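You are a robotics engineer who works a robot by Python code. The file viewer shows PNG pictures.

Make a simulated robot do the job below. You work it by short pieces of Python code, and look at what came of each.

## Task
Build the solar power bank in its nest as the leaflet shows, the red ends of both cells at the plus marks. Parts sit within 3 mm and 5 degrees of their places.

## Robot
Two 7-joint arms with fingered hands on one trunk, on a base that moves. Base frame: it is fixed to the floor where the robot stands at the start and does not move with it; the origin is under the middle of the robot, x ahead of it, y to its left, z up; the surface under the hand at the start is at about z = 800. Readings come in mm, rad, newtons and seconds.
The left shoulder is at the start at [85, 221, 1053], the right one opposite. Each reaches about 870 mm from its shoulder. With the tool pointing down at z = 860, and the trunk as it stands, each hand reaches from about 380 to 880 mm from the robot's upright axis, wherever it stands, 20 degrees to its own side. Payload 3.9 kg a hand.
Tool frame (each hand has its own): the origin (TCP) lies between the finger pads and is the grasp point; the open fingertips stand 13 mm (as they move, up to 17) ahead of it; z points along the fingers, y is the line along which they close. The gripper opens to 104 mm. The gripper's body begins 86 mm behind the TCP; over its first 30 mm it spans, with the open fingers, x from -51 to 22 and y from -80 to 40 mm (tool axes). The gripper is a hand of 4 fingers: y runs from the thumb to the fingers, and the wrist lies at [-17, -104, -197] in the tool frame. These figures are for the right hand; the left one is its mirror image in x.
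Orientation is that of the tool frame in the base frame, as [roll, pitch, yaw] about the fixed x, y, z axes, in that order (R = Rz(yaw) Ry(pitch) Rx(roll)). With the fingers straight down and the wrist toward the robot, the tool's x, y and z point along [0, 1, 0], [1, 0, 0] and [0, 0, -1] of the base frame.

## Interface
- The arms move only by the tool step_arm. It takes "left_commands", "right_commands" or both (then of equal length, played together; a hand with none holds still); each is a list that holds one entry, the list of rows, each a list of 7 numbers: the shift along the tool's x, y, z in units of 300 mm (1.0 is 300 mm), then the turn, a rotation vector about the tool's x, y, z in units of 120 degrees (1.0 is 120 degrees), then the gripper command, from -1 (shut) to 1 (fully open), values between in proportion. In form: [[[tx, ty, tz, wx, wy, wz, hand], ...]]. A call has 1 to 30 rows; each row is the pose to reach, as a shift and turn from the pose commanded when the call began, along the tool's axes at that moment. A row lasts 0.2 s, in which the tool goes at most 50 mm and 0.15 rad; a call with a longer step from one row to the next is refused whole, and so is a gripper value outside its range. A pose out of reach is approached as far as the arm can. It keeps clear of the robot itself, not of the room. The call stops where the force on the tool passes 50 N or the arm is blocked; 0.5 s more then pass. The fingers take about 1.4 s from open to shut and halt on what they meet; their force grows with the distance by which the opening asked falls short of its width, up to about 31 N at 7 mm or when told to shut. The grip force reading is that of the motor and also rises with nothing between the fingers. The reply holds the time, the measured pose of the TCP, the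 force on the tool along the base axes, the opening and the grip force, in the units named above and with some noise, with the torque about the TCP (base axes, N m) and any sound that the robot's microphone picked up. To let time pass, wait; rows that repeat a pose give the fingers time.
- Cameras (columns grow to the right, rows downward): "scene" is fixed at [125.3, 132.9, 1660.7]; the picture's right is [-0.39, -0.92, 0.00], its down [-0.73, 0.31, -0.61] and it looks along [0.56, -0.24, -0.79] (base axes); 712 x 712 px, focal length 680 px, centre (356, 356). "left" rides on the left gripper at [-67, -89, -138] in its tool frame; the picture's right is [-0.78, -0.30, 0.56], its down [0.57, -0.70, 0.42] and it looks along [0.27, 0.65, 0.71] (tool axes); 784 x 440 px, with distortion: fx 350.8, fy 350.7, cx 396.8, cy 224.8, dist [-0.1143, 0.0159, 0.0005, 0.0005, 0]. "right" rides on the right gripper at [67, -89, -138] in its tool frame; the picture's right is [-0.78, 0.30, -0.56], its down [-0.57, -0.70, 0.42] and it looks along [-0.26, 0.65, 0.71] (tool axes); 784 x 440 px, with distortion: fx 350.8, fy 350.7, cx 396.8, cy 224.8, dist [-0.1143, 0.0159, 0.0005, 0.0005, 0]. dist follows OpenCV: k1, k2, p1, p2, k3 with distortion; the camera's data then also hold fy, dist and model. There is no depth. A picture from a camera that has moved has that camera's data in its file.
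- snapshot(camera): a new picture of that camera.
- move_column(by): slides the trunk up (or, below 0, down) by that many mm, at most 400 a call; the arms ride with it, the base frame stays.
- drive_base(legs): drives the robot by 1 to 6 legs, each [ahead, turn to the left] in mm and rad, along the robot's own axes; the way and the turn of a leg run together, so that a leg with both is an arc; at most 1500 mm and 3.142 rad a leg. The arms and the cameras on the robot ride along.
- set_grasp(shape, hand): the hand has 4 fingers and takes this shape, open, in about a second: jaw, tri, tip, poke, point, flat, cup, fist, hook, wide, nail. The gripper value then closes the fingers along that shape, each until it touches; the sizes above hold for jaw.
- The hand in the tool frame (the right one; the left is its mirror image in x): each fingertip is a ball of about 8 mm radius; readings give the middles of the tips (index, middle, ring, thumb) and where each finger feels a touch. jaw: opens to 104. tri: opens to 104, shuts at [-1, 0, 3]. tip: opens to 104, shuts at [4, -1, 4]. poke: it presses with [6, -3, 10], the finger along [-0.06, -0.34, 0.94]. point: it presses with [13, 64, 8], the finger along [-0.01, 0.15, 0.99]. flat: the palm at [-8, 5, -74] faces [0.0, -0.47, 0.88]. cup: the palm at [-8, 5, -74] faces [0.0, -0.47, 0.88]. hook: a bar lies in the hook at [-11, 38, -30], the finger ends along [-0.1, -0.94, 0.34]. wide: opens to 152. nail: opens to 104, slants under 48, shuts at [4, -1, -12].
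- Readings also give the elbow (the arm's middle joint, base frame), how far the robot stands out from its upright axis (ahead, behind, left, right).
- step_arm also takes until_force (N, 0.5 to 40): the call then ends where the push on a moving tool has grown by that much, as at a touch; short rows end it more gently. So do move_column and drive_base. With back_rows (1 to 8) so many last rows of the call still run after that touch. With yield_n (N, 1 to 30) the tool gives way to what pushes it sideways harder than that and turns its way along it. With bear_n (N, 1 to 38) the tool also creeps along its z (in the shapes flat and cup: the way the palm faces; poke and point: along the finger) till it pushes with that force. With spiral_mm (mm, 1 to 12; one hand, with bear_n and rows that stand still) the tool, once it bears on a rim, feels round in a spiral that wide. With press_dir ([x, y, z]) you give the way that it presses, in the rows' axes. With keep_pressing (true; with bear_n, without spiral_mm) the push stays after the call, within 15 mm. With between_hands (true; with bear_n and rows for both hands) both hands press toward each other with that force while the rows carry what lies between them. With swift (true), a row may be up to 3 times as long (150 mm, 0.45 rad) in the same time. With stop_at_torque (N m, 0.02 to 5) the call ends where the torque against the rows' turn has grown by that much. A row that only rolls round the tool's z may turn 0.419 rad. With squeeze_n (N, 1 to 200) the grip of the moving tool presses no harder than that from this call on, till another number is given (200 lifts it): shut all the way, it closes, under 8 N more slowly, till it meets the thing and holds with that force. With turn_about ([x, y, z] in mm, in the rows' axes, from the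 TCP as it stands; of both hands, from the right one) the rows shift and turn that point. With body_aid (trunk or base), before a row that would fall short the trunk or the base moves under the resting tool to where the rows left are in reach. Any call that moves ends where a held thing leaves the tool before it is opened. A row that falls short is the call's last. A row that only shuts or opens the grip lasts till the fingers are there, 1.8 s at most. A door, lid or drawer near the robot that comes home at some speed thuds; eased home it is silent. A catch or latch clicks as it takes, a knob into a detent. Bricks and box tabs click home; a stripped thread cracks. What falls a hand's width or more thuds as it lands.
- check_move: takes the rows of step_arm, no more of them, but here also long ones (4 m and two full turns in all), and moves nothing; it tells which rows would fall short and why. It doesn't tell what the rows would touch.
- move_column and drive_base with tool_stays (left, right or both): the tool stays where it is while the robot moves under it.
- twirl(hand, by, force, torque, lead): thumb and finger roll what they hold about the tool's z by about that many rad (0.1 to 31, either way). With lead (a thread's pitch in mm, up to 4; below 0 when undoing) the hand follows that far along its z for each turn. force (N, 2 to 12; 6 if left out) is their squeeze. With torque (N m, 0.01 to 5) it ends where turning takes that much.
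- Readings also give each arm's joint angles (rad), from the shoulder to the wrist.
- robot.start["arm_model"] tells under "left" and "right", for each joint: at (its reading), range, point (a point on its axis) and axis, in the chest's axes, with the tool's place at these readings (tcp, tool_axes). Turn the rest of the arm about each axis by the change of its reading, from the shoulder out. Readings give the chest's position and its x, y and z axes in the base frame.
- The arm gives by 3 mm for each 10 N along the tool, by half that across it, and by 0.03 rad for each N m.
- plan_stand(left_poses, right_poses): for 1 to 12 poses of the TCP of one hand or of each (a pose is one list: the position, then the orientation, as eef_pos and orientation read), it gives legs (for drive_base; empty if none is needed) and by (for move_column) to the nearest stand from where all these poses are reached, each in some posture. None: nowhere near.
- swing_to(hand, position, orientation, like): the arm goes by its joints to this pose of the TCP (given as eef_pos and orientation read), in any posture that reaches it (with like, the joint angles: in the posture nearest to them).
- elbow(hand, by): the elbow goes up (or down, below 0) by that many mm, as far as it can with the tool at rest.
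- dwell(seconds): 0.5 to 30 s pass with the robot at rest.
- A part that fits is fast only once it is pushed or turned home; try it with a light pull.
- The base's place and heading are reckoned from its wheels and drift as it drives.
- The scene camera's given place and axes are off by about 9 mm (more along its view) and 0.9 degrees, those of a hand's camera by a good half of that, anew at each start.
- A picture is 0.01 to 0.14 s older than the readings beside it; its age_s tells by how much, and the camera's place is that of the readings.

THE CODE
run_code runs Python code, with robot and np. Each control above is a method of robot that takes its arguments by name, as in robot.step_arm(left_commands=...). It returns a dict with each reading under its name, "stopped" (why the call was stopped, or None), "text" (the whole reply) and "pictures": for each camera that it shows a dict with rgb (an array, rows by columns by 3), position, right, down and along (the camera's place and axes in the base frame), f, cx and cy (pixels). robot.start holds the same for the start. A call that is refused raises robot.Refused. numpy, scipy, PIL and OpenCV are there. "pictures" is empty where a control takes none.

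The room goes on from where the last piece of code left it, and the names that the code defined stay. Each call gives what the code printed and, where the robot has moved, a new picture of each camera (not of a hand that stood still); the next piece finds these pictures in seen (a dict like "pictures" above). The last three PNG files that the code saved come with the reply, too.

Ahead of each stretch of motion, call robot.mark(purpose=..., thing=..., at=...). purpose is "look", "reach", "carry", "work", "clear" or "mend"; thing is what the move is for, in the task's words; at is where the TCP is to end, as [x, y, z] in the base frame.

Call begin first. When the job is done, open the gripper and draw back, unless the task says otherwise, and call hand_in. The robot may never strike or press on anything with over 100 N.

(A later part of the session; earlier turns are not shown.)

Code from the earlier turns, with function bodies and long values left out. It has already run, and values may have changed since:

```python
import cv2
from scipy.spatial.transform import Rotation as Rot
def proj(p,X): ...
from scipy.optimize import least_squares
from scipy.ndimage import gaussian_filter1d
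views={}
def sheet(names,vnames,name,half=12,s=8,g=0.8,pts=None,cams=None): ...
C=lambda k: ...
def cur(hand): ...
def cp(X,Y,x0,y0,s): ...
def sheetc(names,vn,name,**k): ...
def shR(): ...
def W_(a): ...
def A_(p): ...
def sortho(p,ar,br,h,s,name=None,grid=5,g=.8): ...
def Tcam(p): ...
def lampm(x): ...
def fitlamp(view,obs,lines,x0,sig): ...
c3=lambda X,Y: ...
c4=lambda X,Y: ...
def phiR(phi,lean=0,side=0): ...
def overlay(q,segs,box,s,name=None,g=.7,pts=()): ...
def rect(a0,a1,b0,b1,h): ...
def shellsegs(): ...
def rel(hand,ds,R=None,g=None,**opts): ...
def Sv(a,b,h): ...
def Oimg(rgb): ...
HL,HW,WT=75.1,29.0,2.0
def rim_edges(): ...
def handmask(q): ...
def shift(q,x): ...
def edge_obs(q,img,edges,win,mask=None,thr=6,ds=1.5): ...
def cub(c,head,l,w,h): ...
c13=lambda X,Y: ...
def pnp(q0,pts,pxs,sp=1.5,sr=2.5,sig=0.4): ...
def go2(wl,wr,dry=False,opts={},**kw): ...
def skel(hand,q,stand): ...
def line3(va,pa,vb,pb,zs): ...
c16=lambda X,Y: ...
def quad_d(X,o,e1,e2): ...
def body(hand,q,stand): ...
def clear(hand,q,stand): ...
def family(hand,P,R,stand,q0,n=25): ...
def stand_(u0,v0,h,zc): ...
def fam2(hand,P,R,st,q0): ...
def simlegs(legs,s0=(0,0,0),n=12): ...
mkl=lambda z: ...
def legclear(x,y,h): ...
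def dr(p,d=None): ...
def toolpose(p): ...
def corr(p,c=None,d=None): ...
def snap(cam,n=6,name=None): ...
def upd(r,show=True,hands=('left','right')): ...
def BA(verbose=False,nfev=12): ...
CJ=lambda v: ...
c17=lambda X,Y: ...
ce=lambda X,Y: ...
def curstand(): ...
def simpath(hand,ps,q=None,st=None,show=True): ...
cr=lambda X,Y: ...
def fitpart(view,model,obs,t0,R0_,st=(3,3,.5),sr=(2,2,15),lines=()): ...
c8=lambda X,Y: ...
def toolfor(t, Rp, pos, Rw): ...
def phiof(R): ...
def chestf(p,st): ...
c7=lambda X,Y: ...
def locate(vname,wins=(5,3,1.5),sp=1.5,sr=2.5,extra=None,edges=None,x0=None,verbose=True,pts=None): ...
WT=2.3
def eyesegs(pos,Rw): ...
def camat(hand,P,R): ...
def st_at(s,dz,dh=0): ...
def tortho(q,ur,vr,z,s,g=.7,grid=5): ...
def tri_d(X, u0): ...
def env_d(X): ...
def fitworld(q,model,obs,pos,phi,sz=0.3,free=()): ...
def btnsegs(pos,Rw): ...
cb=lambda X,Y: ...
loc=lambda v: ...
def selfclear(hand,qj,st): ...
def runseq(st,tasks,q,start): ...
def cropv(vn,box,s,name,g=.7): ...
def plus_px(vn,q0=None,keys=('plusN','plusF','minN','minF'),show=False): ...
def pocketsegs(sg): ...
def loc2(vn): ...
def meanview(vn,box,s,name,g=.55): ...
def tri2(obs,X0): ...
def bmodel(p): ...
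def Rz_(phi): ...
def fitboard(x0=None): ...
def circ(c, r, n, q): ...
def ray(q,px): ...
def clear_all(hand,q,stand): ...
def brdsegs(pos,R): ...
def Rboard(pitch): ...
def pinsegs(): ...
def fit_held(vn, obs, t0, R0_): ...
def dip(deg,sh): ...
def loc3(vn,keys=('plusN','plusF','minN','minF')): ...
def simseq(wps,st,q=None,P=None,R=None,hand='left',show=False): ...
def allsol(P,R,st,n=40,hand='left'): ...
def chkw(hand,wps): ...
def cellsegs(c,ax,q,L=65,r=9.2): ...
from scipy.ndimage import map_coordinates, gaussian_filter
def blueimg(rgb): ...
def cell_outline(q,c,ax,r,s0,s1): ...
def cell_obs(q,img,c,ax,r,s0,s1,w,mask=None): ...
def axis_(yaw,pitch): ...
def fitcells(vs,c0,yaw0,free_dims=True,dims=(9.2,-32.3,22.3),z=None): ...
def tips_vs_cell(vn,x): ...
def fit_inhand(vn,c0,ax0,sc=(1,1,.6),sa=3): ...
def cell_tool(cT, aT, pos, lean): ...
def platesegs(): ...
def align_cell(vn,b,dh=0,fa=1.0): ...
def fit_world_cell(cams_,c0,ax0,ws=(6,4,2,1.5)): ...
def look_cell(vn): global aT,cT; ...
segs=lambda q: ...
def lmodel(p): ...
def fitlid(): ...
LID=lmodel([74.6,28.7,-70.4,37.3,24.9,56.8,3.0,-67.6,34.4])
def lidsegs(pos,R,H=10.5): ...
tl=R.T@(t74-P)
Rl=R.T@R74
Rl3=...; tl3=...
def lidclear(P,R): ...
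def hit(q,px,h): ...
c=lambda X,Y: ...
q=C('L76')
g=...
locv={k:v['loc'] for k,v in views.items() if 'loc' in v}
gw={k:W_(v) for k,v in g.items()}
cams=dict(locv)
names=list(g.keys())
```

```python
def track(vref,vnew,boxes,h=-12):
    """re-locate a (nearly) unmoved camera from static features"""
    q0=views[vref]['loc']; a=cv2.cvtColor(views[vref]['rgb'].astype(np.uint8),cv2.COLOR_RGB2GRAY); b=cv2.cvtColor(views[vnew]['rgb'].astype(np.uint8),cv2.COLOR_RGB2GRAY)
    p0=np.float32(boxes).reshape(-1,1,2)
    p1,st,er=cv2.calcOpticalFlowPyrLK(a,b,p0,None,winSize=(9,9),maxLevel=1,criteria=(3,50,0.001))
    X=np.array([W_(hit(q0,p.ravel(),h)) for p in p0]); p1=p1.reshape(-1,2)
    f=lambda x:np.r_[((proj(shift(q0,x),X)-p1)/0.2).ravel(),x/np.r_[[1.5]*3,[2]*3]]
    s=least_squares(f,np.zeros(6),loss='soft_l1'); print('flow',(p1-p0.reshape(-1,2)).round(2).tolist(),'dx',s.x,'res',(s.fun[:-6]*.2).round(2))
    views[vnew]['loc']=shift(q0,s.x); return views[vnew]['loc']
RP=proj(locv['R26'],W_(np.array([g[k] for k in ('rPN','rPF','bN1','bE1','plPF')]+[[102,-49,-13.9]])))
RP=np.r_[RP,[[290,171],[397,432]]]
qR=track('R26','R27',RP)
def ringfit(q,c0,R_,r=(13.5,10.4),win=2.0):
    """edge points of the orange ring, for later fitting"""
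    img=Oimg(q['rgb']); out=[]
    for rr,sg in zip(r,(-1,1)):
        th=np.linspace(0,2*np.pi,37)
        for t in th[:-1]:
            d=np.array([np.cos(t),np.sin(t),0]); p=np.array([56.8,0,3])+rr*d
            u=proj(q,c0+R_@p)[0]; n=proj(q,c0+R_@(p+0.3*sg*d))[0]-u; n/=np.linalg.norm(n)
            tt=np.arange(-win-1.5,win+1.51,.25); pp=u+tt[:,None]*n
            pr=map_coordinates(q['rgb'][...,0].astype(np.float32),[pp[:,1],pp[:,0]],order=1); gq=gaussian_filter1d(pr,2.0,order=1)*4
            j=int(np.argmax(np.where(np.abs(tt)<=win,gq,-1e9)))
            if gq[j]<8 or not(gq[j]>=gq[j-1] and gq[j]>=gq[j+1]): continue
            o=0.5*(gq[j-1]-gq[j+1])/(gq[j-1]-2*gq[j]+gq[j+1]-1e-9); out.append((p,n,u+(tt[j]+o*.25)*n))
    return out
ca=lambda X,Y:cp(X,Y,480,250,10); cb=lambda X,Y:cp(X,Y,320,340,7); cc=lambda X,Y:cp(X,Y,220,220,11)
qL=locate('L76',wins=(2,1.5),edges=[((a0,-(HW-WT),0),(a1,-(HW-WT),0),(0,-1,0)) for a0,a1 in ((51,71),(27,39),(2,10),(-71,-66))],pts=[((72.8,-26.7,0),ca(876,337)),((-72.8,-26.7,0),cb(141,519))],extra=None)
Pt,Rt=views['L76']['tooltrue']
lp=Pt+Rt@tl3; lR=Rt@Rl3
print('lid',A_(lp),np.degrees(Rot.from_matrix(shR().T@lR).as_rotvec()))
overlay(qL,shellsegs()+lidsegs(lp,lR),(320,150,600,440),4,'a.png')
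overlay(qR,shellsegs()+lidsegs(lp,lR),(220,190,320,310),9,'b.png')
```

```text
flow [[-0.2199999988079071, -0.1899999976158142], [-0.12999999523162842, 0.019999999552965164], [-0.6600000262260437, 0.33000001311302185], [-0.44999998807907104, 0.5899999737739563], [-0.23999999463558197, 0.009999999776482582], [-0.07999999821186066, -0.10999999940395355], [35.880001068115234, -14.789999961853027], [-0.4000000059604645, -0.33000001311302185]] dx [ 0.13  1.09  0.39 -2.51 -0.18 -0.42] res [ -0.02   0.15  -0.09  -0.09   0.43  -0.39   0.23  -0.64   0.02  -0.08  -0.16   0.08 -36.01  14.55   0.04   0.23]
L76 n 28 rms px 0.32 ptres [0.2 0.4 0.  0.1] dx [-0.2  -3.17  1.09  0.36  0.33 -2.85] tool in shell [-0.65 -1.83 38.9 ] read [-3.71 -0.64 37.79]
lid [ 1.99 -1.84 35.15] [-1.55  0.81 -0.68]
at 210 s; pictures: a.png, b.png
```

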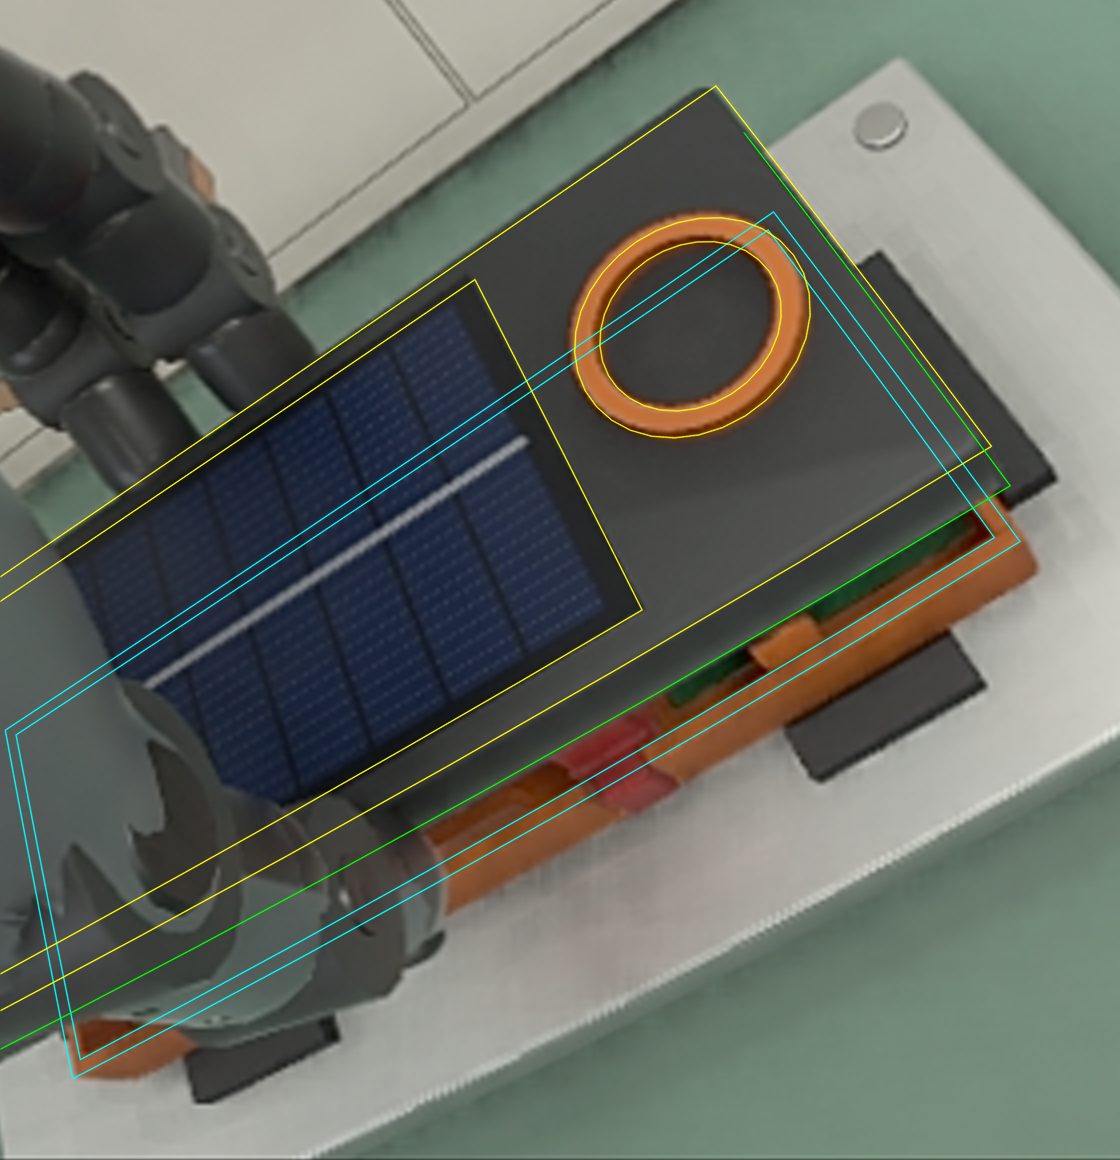

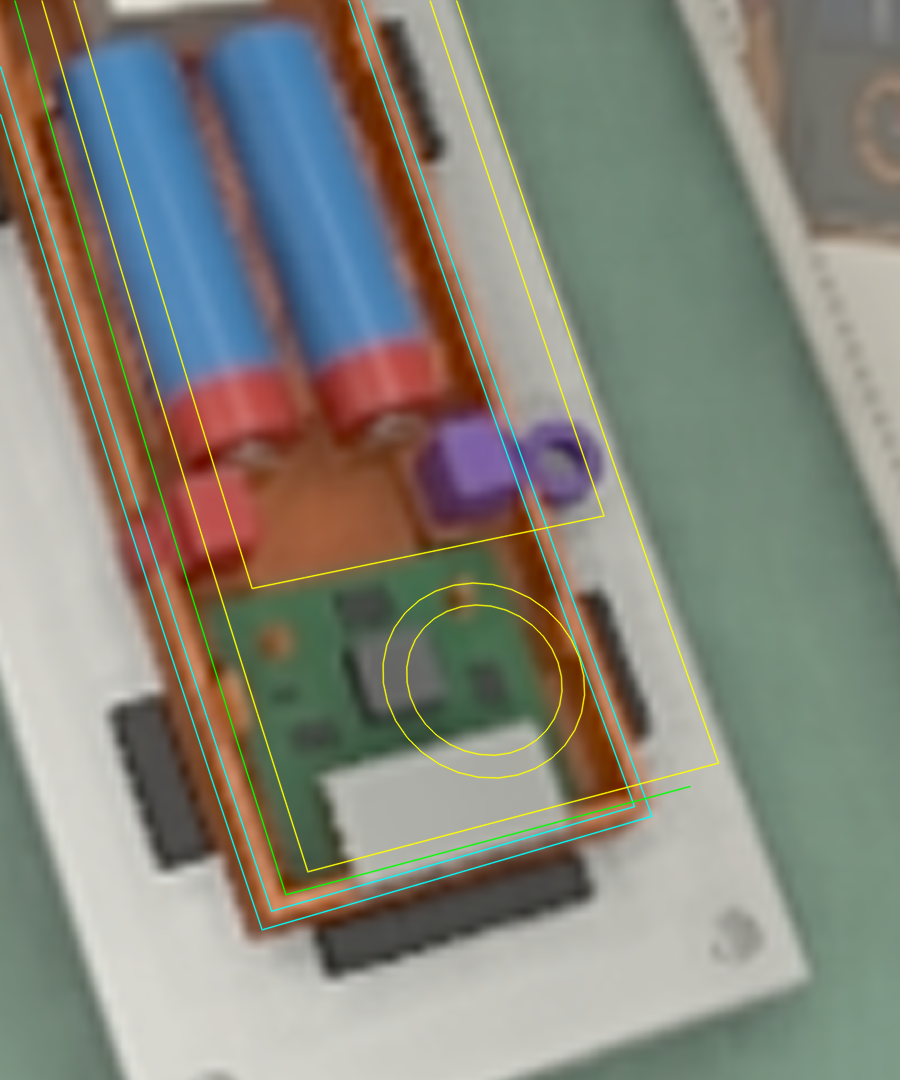

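```python
def track(vref,vnew,boxes,h=-12):
    q0=views[vref]['loc']; a=cv2.cvtColor(views[vref]['rgb'].astype(np.uint8),cv2.COLOR_RGB2GRAY); b=cv2.cvtColor(views[vnew]['rgb'].astype(np.uint8),cv2.COLOR_RGB2GRAY)
    p0=np.float32(boxes).reshape(-1,1,2)
    p1,st,er=cv2.calcOpticalFlowPyrLK(a,b,p0,None,winSize=(9,9),maxLevel=1,criteria=(3,50,0.001))
    X=np.array([W_(hit(q0,p.ravel(),h)) for p in p0]); p1=p1.reshape(-1,2); d=p1-p0.reshape(-1,2); ok=np.linalg.norm(d-np.median(d,0),axis=1)<1.0
    f=lambda x:np.r_[((proj(shift(q0,x),X[ok])-p1[ok])/0.2).ravel(),x/np.r_[[1.5]*3,[2]*3]]
    s=least_squares(f,np.zeros(6),loss='soft_l1'); print('flow',d.astype(float).round(2).tolist(),'dx',s.x)
    q=shift(q0,s.x); q['rgb']=views[vnew]['rgb']; views[vnew]['loc']=q; return q
RP=proj(locv['R26'],W_(np.array([g[k] for k in ('rPN','rPF','plPF')]+[[102,-49,-13.9]])))
RP=np.r_[RP,[[397,432],[347,240],[383,320],[368,337]]]
qR=track('R26','R27',RP)
def ridge(q,c0,R_,xs,win=2.5):
    out=[]; img=q['rgb'][...,0].astype(np.float32)
    for x in xs:
        p=np.array([x,0,0.4]); u=proj(q,c0+R_@p)[0]; tu=proj(q,c0+R_@(p+[.5,0,0]))[0]-u; tu/=np.linalg.norm(tu); n=np.array([-tu[1],tu[0]])
        tt=np.arange(-win-2,win+2.01,.25); pr=sum(map_coordinates(img,[(u+k*tu+tt[:,None]*n)[:,1],(u+k*tu+tt[:,None]*n)[:,0]],order=1) for k in (-1,0,1))/3
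        pr=gaussian_filter1d(pr,3); j=int(np.argmax(np.where(np.abs(tt)<=win,pr,-1)))
        if pr[j]-np.median(pr)<15 or not(pr[j]>=pr[j-1] and pr[j]>=pr[j+1]): continue
        o=0.5*(pr[j-1]-pr[j+1])/(pr[j-1]-2*pr[j]+pr[j+1]-1e-9); out.append((p,n,u+(tt[j]+o*.25)*n))
    return out
def joint(vs,lp,lR,pts={},xr={},sr=(1.5,1.5,3),st=(3,3,2),it=2):
    for _ in range(it):
        E={v:ringfit(q,lp,lR)+ridge(q,lp,lR,xr[v]) for v,q in vs.items()}
        def f(x):
            t=lp+shR()@x[:3]; R=lR@Rot.from_rotvec(x[3:]).as_matrix(); r=[]
            for v,q in vs.items():
                Pm=np.array([e[0] for e in E[v]]); N=np.array([e[1] for e in E[v]]); D=np.array([e[2] for e in E[v]])
                r.append(((proj(q,t+Pm@R.T)-D)*N).sum(1)/1.0)
                for k,px in pts.get(v,{}).items(): r.append((proj(q,t+R@np.array(LID[k],float))[0]-px)/0.5)
            r.append(x/np.r_[st,np.radians(sr)]); return np.concatenate(r)
        s=least_squares(f,np.zeros(6),loss='soft_l1'); lp=lp+shR()@s.x[:3]; lR=lR@Rot.from_rotvec(s.x[3:]).as_matrix()
    print(list(vs),'n',{v:len(e) for v,e in E.items()},'lid',A_(lp),'rot',np.degrees(Rot.from_matrix(shR().T@lR).as_rotvec()),'rms',np.sqrt(np.mean(s.fun**2)).round(2)); return lp,lR
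xr={'L76':np.arange(-12,33,2.),'R27':np.arange(-10,33,2.)}
a1=joint({'L76':qL},lp,lR,xr=xr,st=(3,3,.3),sr=(.5,.5,3))
a2=joint({'R27':qR},lp,lR,xr=xr,st=(3,3,.3),sr=(.5,.5,3))
a3=joint({'L76':qL,'R27':qR},lp,lR,xr=xr)
overlay(qL,shellsegs()+lidsegs(*a3),(320,150,600,440),4,'a.png')
overlay(qR,shellsegs()+lidsegs(*a3),(220,190,320,310),9,'b.png')
```

```text
flow [[-0.22, -0.19], [-0.13, 0.02], [-0.24, 0.01], [-0.08, -0.11], [-0.4, -0.33], [-0.56, 0.09], [-0.13, -0.21], [-0.32, -0.15]] dx [-0.11 -0.4   0.83  0.27 -0.16 -0.36]
['L76'] n {'L76': 95} lid [ 1.76 -1.77 35.09] rot [-1.45  0.81  0.29] rms 0.3
['R27'] n {'R27': 94} lid [-0.26 -1.22 35.07] rot [-1.87  0.93  0.01] rms 0.28
['L76', 'R27'] n {'L76': 95, 'R27': 94} lid [ 1.77 -1.64 34.98] rot [-2.73 -0.82 -0.85] rms 0.67
at 210 s; pictures: a.png, b.png
```

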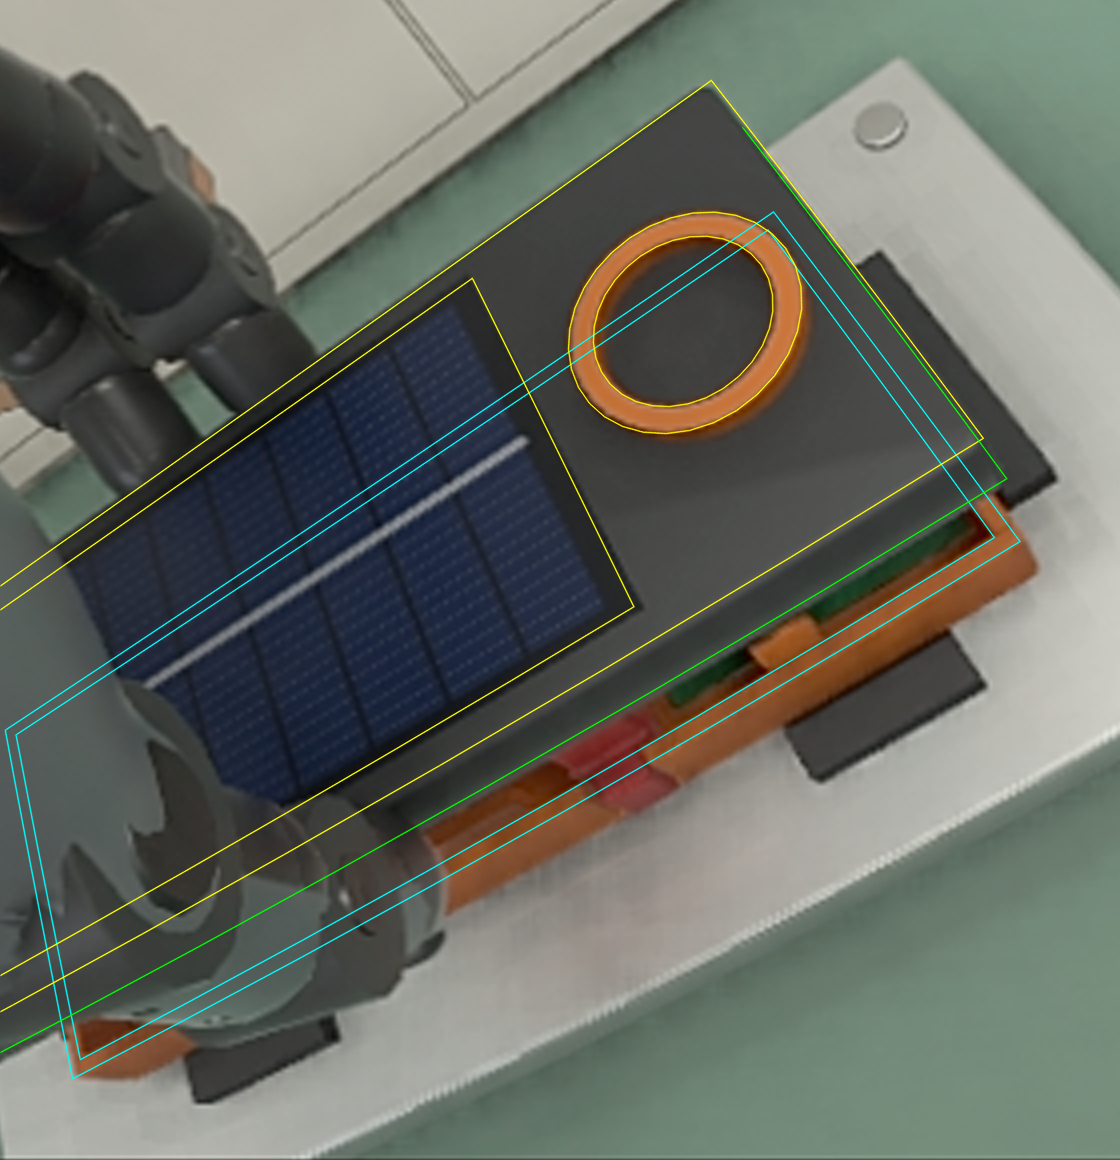

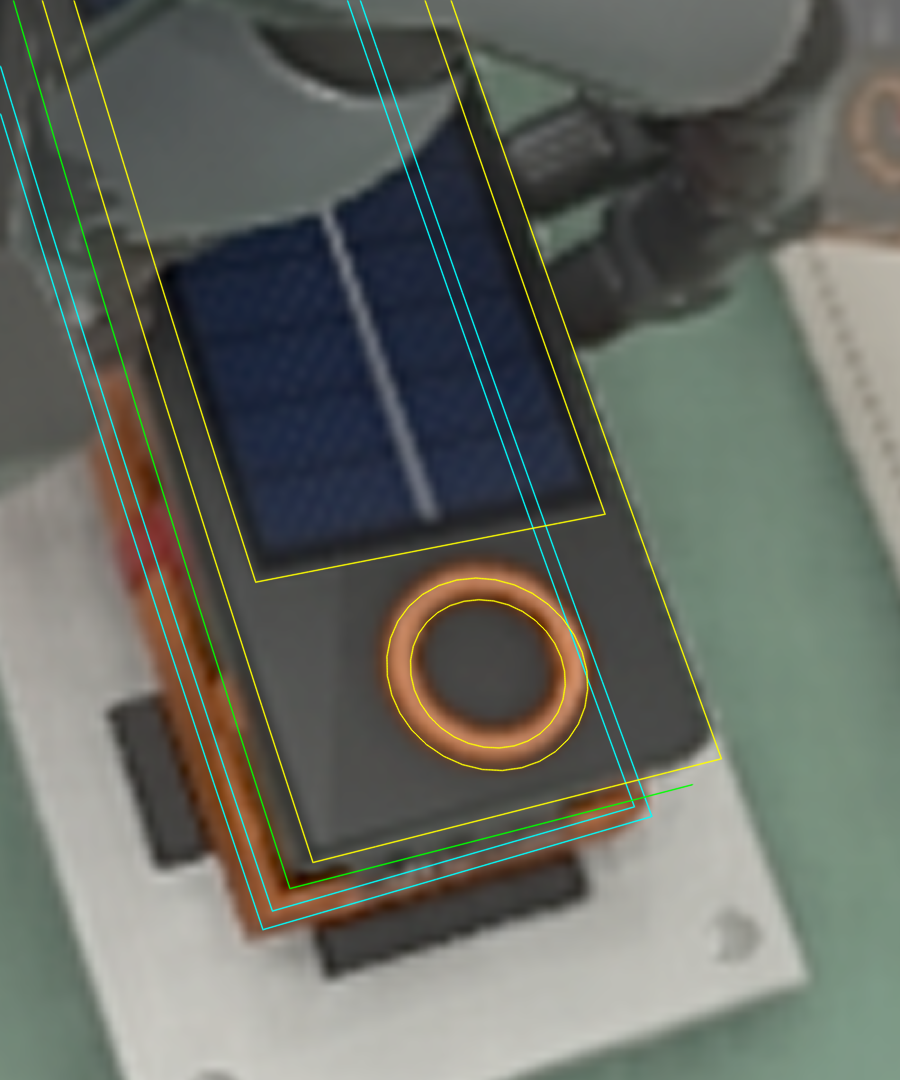

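```python
from scipy.ndimage import gaussian_filter
def hp(rgb):
    f=np.log(rgb.astype(np.float32).mean(2)+8); return gaussian_filter(f,0.7)-gaussian_filter(f,3.0)
def lidreg(vref,t0,R0_,vnew,t1,R1_):
    qa,qb=Tcam(views[vref]),Tcam(views[vnew]); A,B=hp(views[vref]['rgb']),hp(views[vnew]['rgb'])
    pan=np.array([[x,y,0.3] for x in np.arange(-14,40,.4) for y in np.arange(-26.5,26.5,.4)])
    rg=np.array([[56.8+r*np.cos(t),r*np.sin(t),3] for r in np.arange(9,15,.4) for t in np.linspace(0,2*np.pi,180)])
    Pm=np.r_[pan,rg]; ua=proj(qa,t0+Pm@R0_.T)
    m=np.zeros((440,784),np.uint8); cv2.fillPoly(m,[np.array([(0,0),(300,200),(345,290),(362,322),(385,345),(410,350),(430,370),(430,440),(0,440)],np.int32)],1); m=cv2.dilate(m,np.ones((9,9),np.uint8))
    ok=m[ua[:,1].astype(int),ua[:,0].astype(int)]==0; Pm=Pm[ok]; ua=ua[ok]
    Ia=map_coordinates(A,[ua[:,1],ua[:,0]],order=1)
    def f(x):
        ub=proj(qb,t1+x[:3]+Pm@(R1_@Rot.from_rotvec(x[3:6]/100).as_matrix()).T)
        return (map_coordinates(B,[ub[:,1],ub[:,0]],order=1)*(1+x[6])-Ia)/0.05
    s=least_squares(f,np.zeros(7),loss='soft_l1',diff_step=None,x_scale=1.0,jac='3-point')
    t=t1+s.x[:3]; R=R1_@Rot.from_rotvec(s.x[3:6]/100).as_matrix()
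    print(vnew,'t',t,'rot vs ref',np.degrees(Rot.from_matrix(R0_.T@R).as_rotvec()),'rms',np.sqrt(np.mean(s.fun**2)).round(2),'ref rms',(Ia.std()/0.05).round(2)); return t,R
t75,R75=lidreg('L74',tl,Rl,'L75',tl3,Rl3)
t76,R76=lidreg('L74',tl,Rl,'L76',t75,R75)
lp=Pt+Rt@t76; lR=Rt@R76
print('lid',A_(lp),np.degrees(Rot.from_matrix(shR().T@lR).as_rotvec()))
overlay(qL,shellsegs()+lidsegs(lp,lR),(320,150,600,440),4,'a.png')
```

```text
L75 t [-2.72 -0.54  3.23] rot vs ref [ 0.08  1.29 -0.65] rms 0.4 ref rms 3.18
L76 t [-2.59 -0.41  3.56] rot vs ref [-0.29  0.34 -0.24] rms 0.84 ref rms 3.18
lid [ 1.95 -2.24 35.35] [-0.69  0.3   0.07]
at 210 s; pictures: a.png
```

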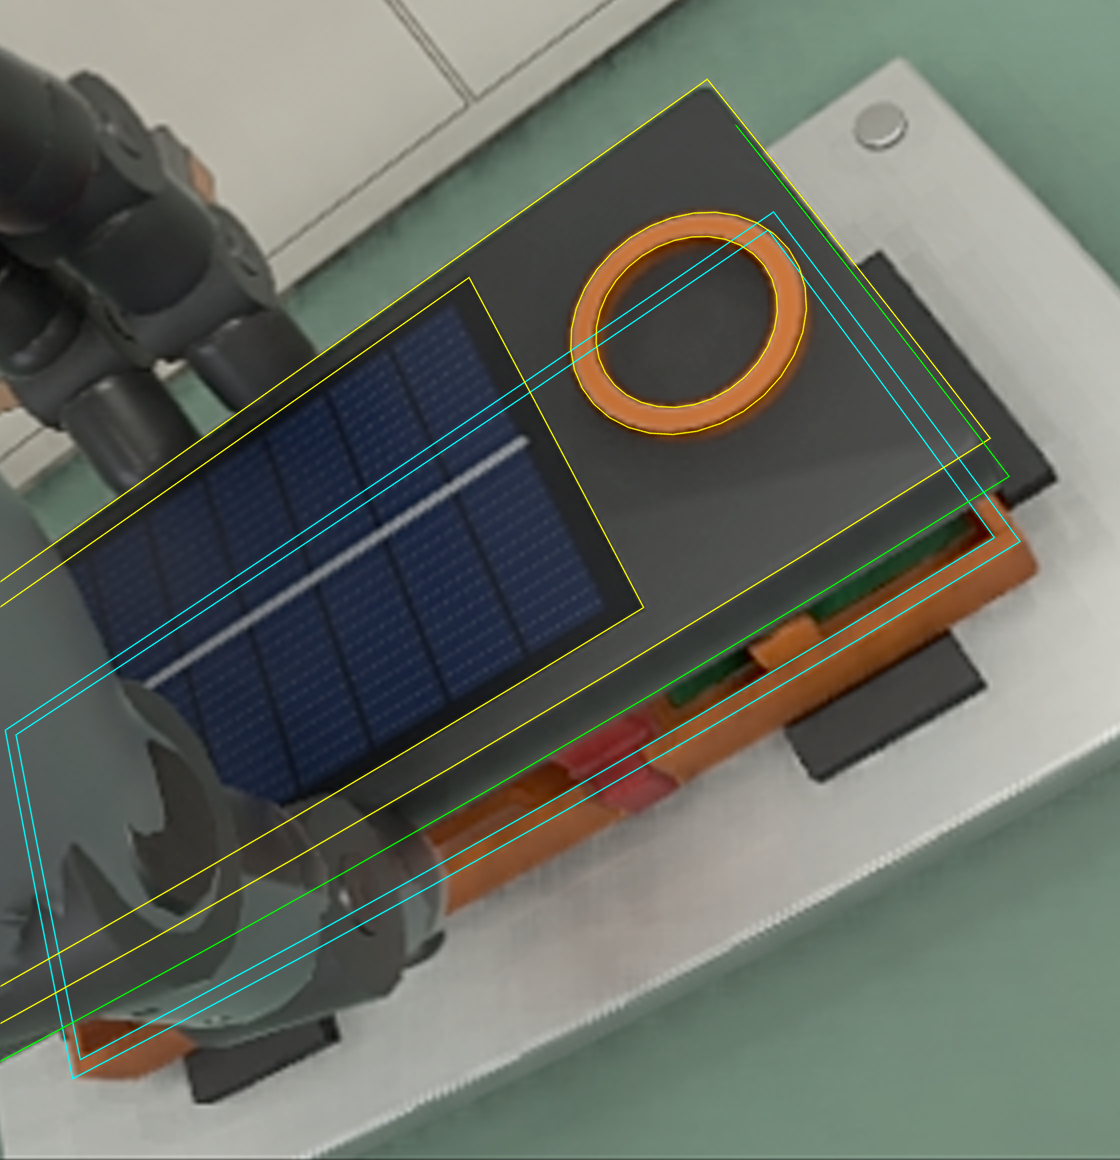

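```python
P,R=cur('left')
dR=shR()@Rot.from_rotvec(np.radians([0.7,-0.3,-0.07])).as_matrix()@shR().T
d=lambda a,b,h: shR()@np.array([a,b,h],float)
r=rel('left',[d(-1.2,1.4,-6),d(-1.95,2.2,-12),d(-1.95,2.2,-17)],R=dR@R,g=-1,until_force=2.5)
snap('left',6,'L77'); snap('right',8,'R28')
t77,R77=lidreg('L74',tl,Rl,'L77',t76,R76)
overlay(C('L77'),shellsegs(),(320,150,640,440),3.6,'a.png')
overlay(C('L77'),[],(490,240,610,340),10,'b.png',g=0.75)
overlay(C('L77'),[],(310,340,470,440),7,'c.png',g=0.75)
```

```text
t 211.6 stopped: None
left xyz [ 605.3 -186.1  846.8] uvz [394.99 494.98 846.8 ] phi 0.0 zaxis [ 0.02 -0.   -1.  ] F [0.2, -0.8, 0.2] gap 51.0 gf 11.8
  > left_touch: [[-9.9, 27.4, 3.6], [10.7, 27.9, 4.0], -, [0.3, -30.3, 3.6]]
  > left joints allow a turn about the tool's z of: [5.236, -0.524]
   cam-derived uvz [390.6  492.84 846.75] shell [-6.43 -0.33 21.22] phi 0.32 [0.017, -0.0005, -0.9999] tips [[-9.7, 33.4, 4.0], [11.3, 32.1, 4.4], [29.8, -3.9, -65.3], [0.3, -36.7, 3.3]] q [0.209, 0.347, -1.0, 1.885, -0.307, -1.756, 1.632]
L77 t [-2.58 -0.39  3.59] rot vs ref [-0.29  0.35 -0.26] rms 0.84 ref rms 3.18
at 212 s; pictures: scene, left, a.png, b.png, c.png
```

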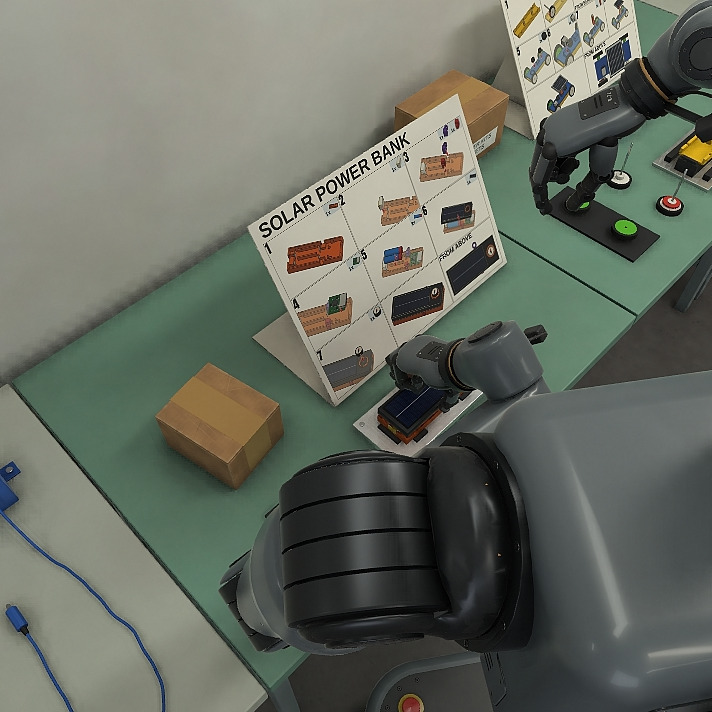

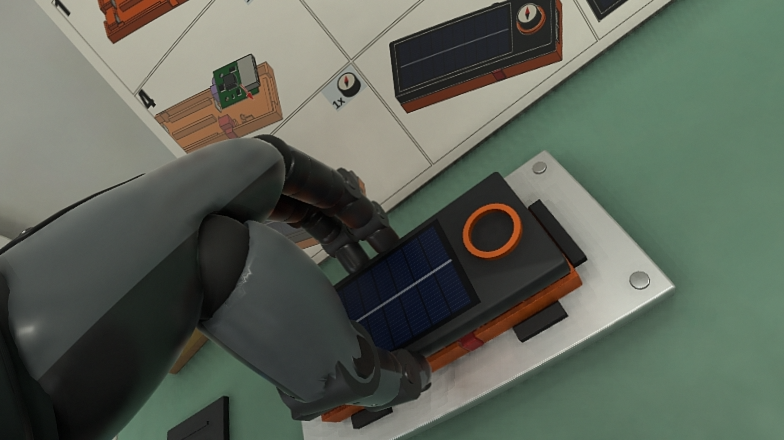

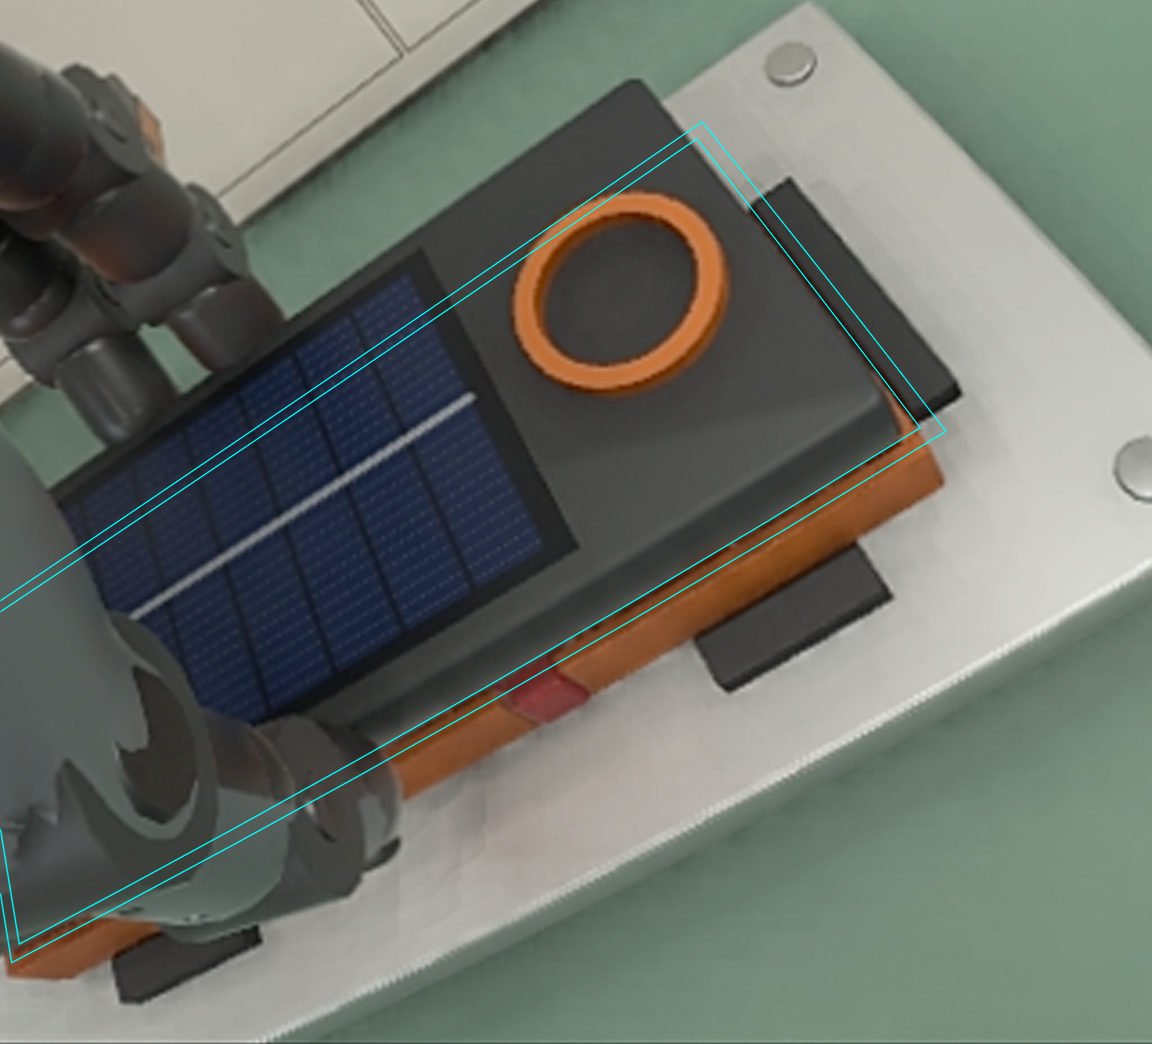

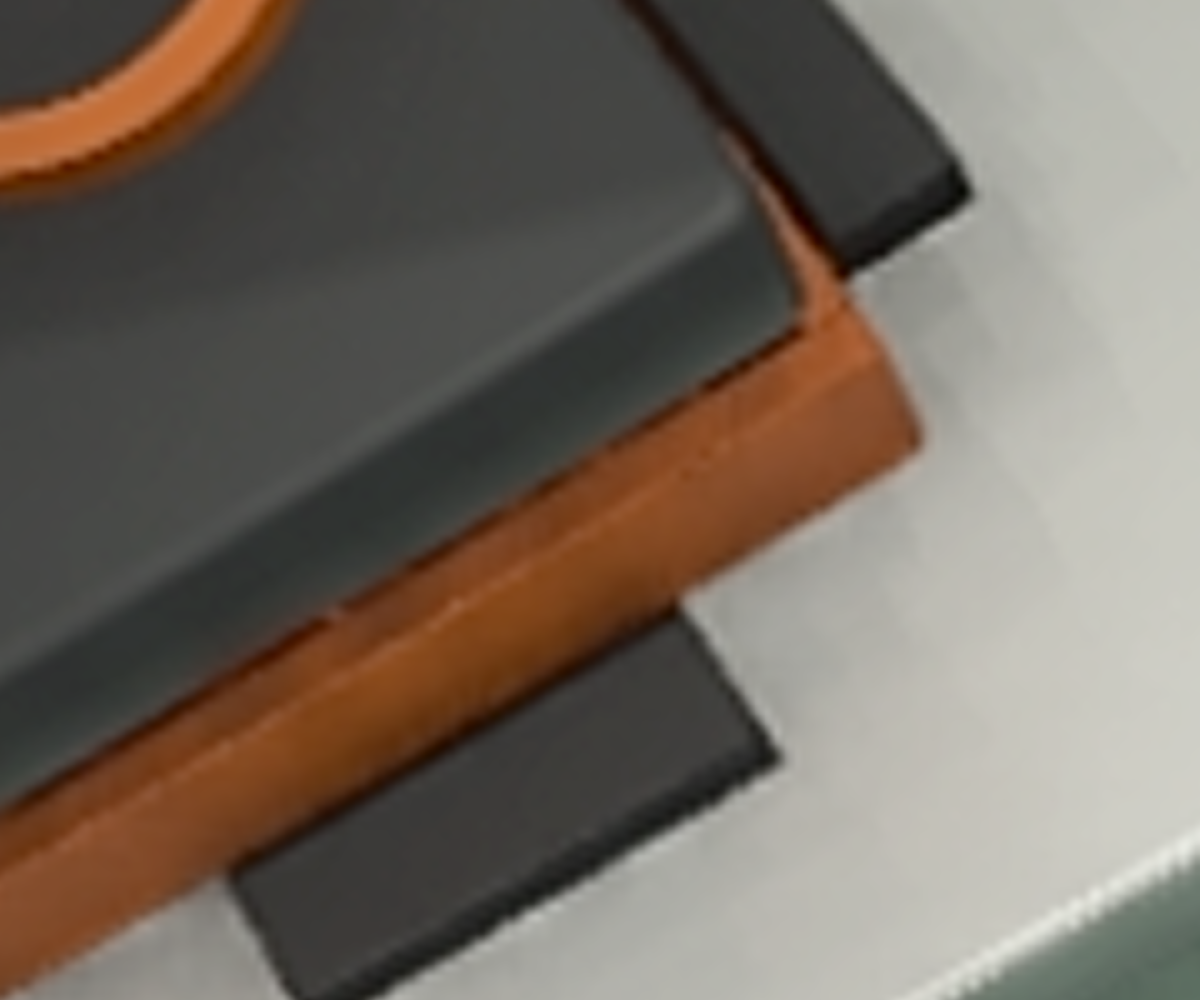

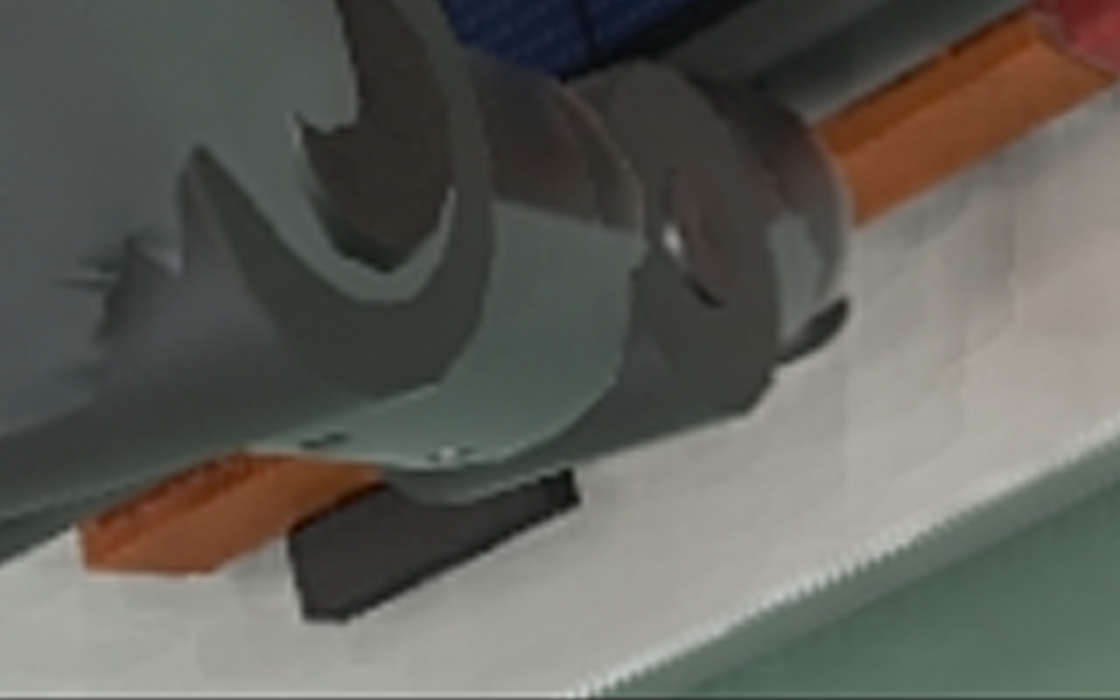

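```python
def reloc(vref,vnew,feats,x0=None,sp=2.,sr=3.):
    q0=views[vref]['loc']; qn=C(vnew)
    def hp2(rgb,s): f=np.log(rgb.astype(np.float32).mean(2)+8); return gaussian_filter(f,s)-gaussian_filter(f,4*s+1)
    Pm=np.concatenate([[[a+x,b+y,h] for x in np.arange(-r,r+.01,.5) for y in np.arange(-r,r+.01,.5)] for a,b,h,r in feats]); X=W_(Pm); ua=proj(q0,X)
    x=np.zeros(6) if x0 is None else np.array(x0,float)
    for sg in (2.0,1.2,0.7):
        A,B=hp2(views[vref]['rgb'],sg),hp2(views[vnew]['rgb'],sg); Ia=map_coordinates(A,[ua[:,1],ua[:,0]],order=1,mode='nearest')
        def f(x):
            ub=proj(shift(qn,x),X); return np.r_[(map_coordinates(B,[ub[:,1],ub[:,0]],order=1,mode='nearest')-Ia)/0.25,x/np.r_[[sp]*3,[sr]*3]]
        s=least_squares(f,x,loss='soft_l1',diff_step=None,jac='3-point'); x=s.x
    q=shift(qn,x); views[vnew]['loc']=q
    P,R=toolpose(views[vnew]); dR=Rot.from_rotvec(x[3:]/1000).as_matrix()
    Pt=q['position']+dR@(P-qn['position']); views[vnew]['tooltrue']=(Pt,dR@R)
    print(vnew,'dx',x,'rms',(np.sqrt(np.mean(s.fun**2))*.25).round(3),'ref',Ia.std().round(3),'tool',A_(Pt),'read',A_(P)); return q
c=lambda X,Y:cp(X,Y,300,120,3.4); q=views['L76']['loc']
FE=[(*hit(q,c(1128,572),-12.9),5.5),(*hit(q,c(817,207),-12.9),5.5),(*hit(q,c(902,681),-9.5),3.5),(*hit(q,c(765,762),-9.5),3.5),(*hit(q,c(965,507),-9.5),3.),(*hit(q,c(243,1036),-9.5),3.),(*hit(q,c(834,150),-13.9),4),(*hit(q,(663,297),-13.9),4)]
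print(np.array(FE))
qL=reloc('L76','L77',FE,x0=[-0.2,-3.17,1.09,0.36,0.33,-2.85])
Pt,Rt=views['L77']['tooltrue']; lp=Pt+Rt@t77; lR=Rt@R77
print('lid',A_(lp),np.degrees(Rot.from_matrix(shR().T@lR).as_rotvec()))
overlay(qL,shellsegs()+lidsegs(lp,lR),(310,150,600,440),4,'a.png')
overlay(qL,shellsegs()+lidsegs(lp,lR),(490,240,610,340),10,'b.png',g=0.75)
overlay(C('R28'),[],(220,220,320,310),11,'c.png',g=0.6)
```

```text
[[ 96.02 -40.12 -12.9    5.5 ]
 [ 96.24  39.79 -12.9    5.5 ]
 [ 62.28 -37.89  -9.5    3.5 ]
 [ 39.67 -38.11  -9.5    3.5 ]
 [ 83.67 -21.21  -9.5    3.  ]
 [-59.73 -37.49  -9.5    3.  ]
 [105.35  48.62 -13.9    4.  ]
 [104.41 -50.64 -13.9    4.  ]]
L77 dx [ 1.55 -2.73  1.2   1.24  0.44 -4.29] rms 0.036 ref 0.183 tool [-3.11  0.4  22.51] read [-6.43 -0.33 21.22]
lid [-0.51  0.07 18.93] [0.24 0.19 0.1 ]
at 212 s; pictures: a.png, b.png, c.png
```

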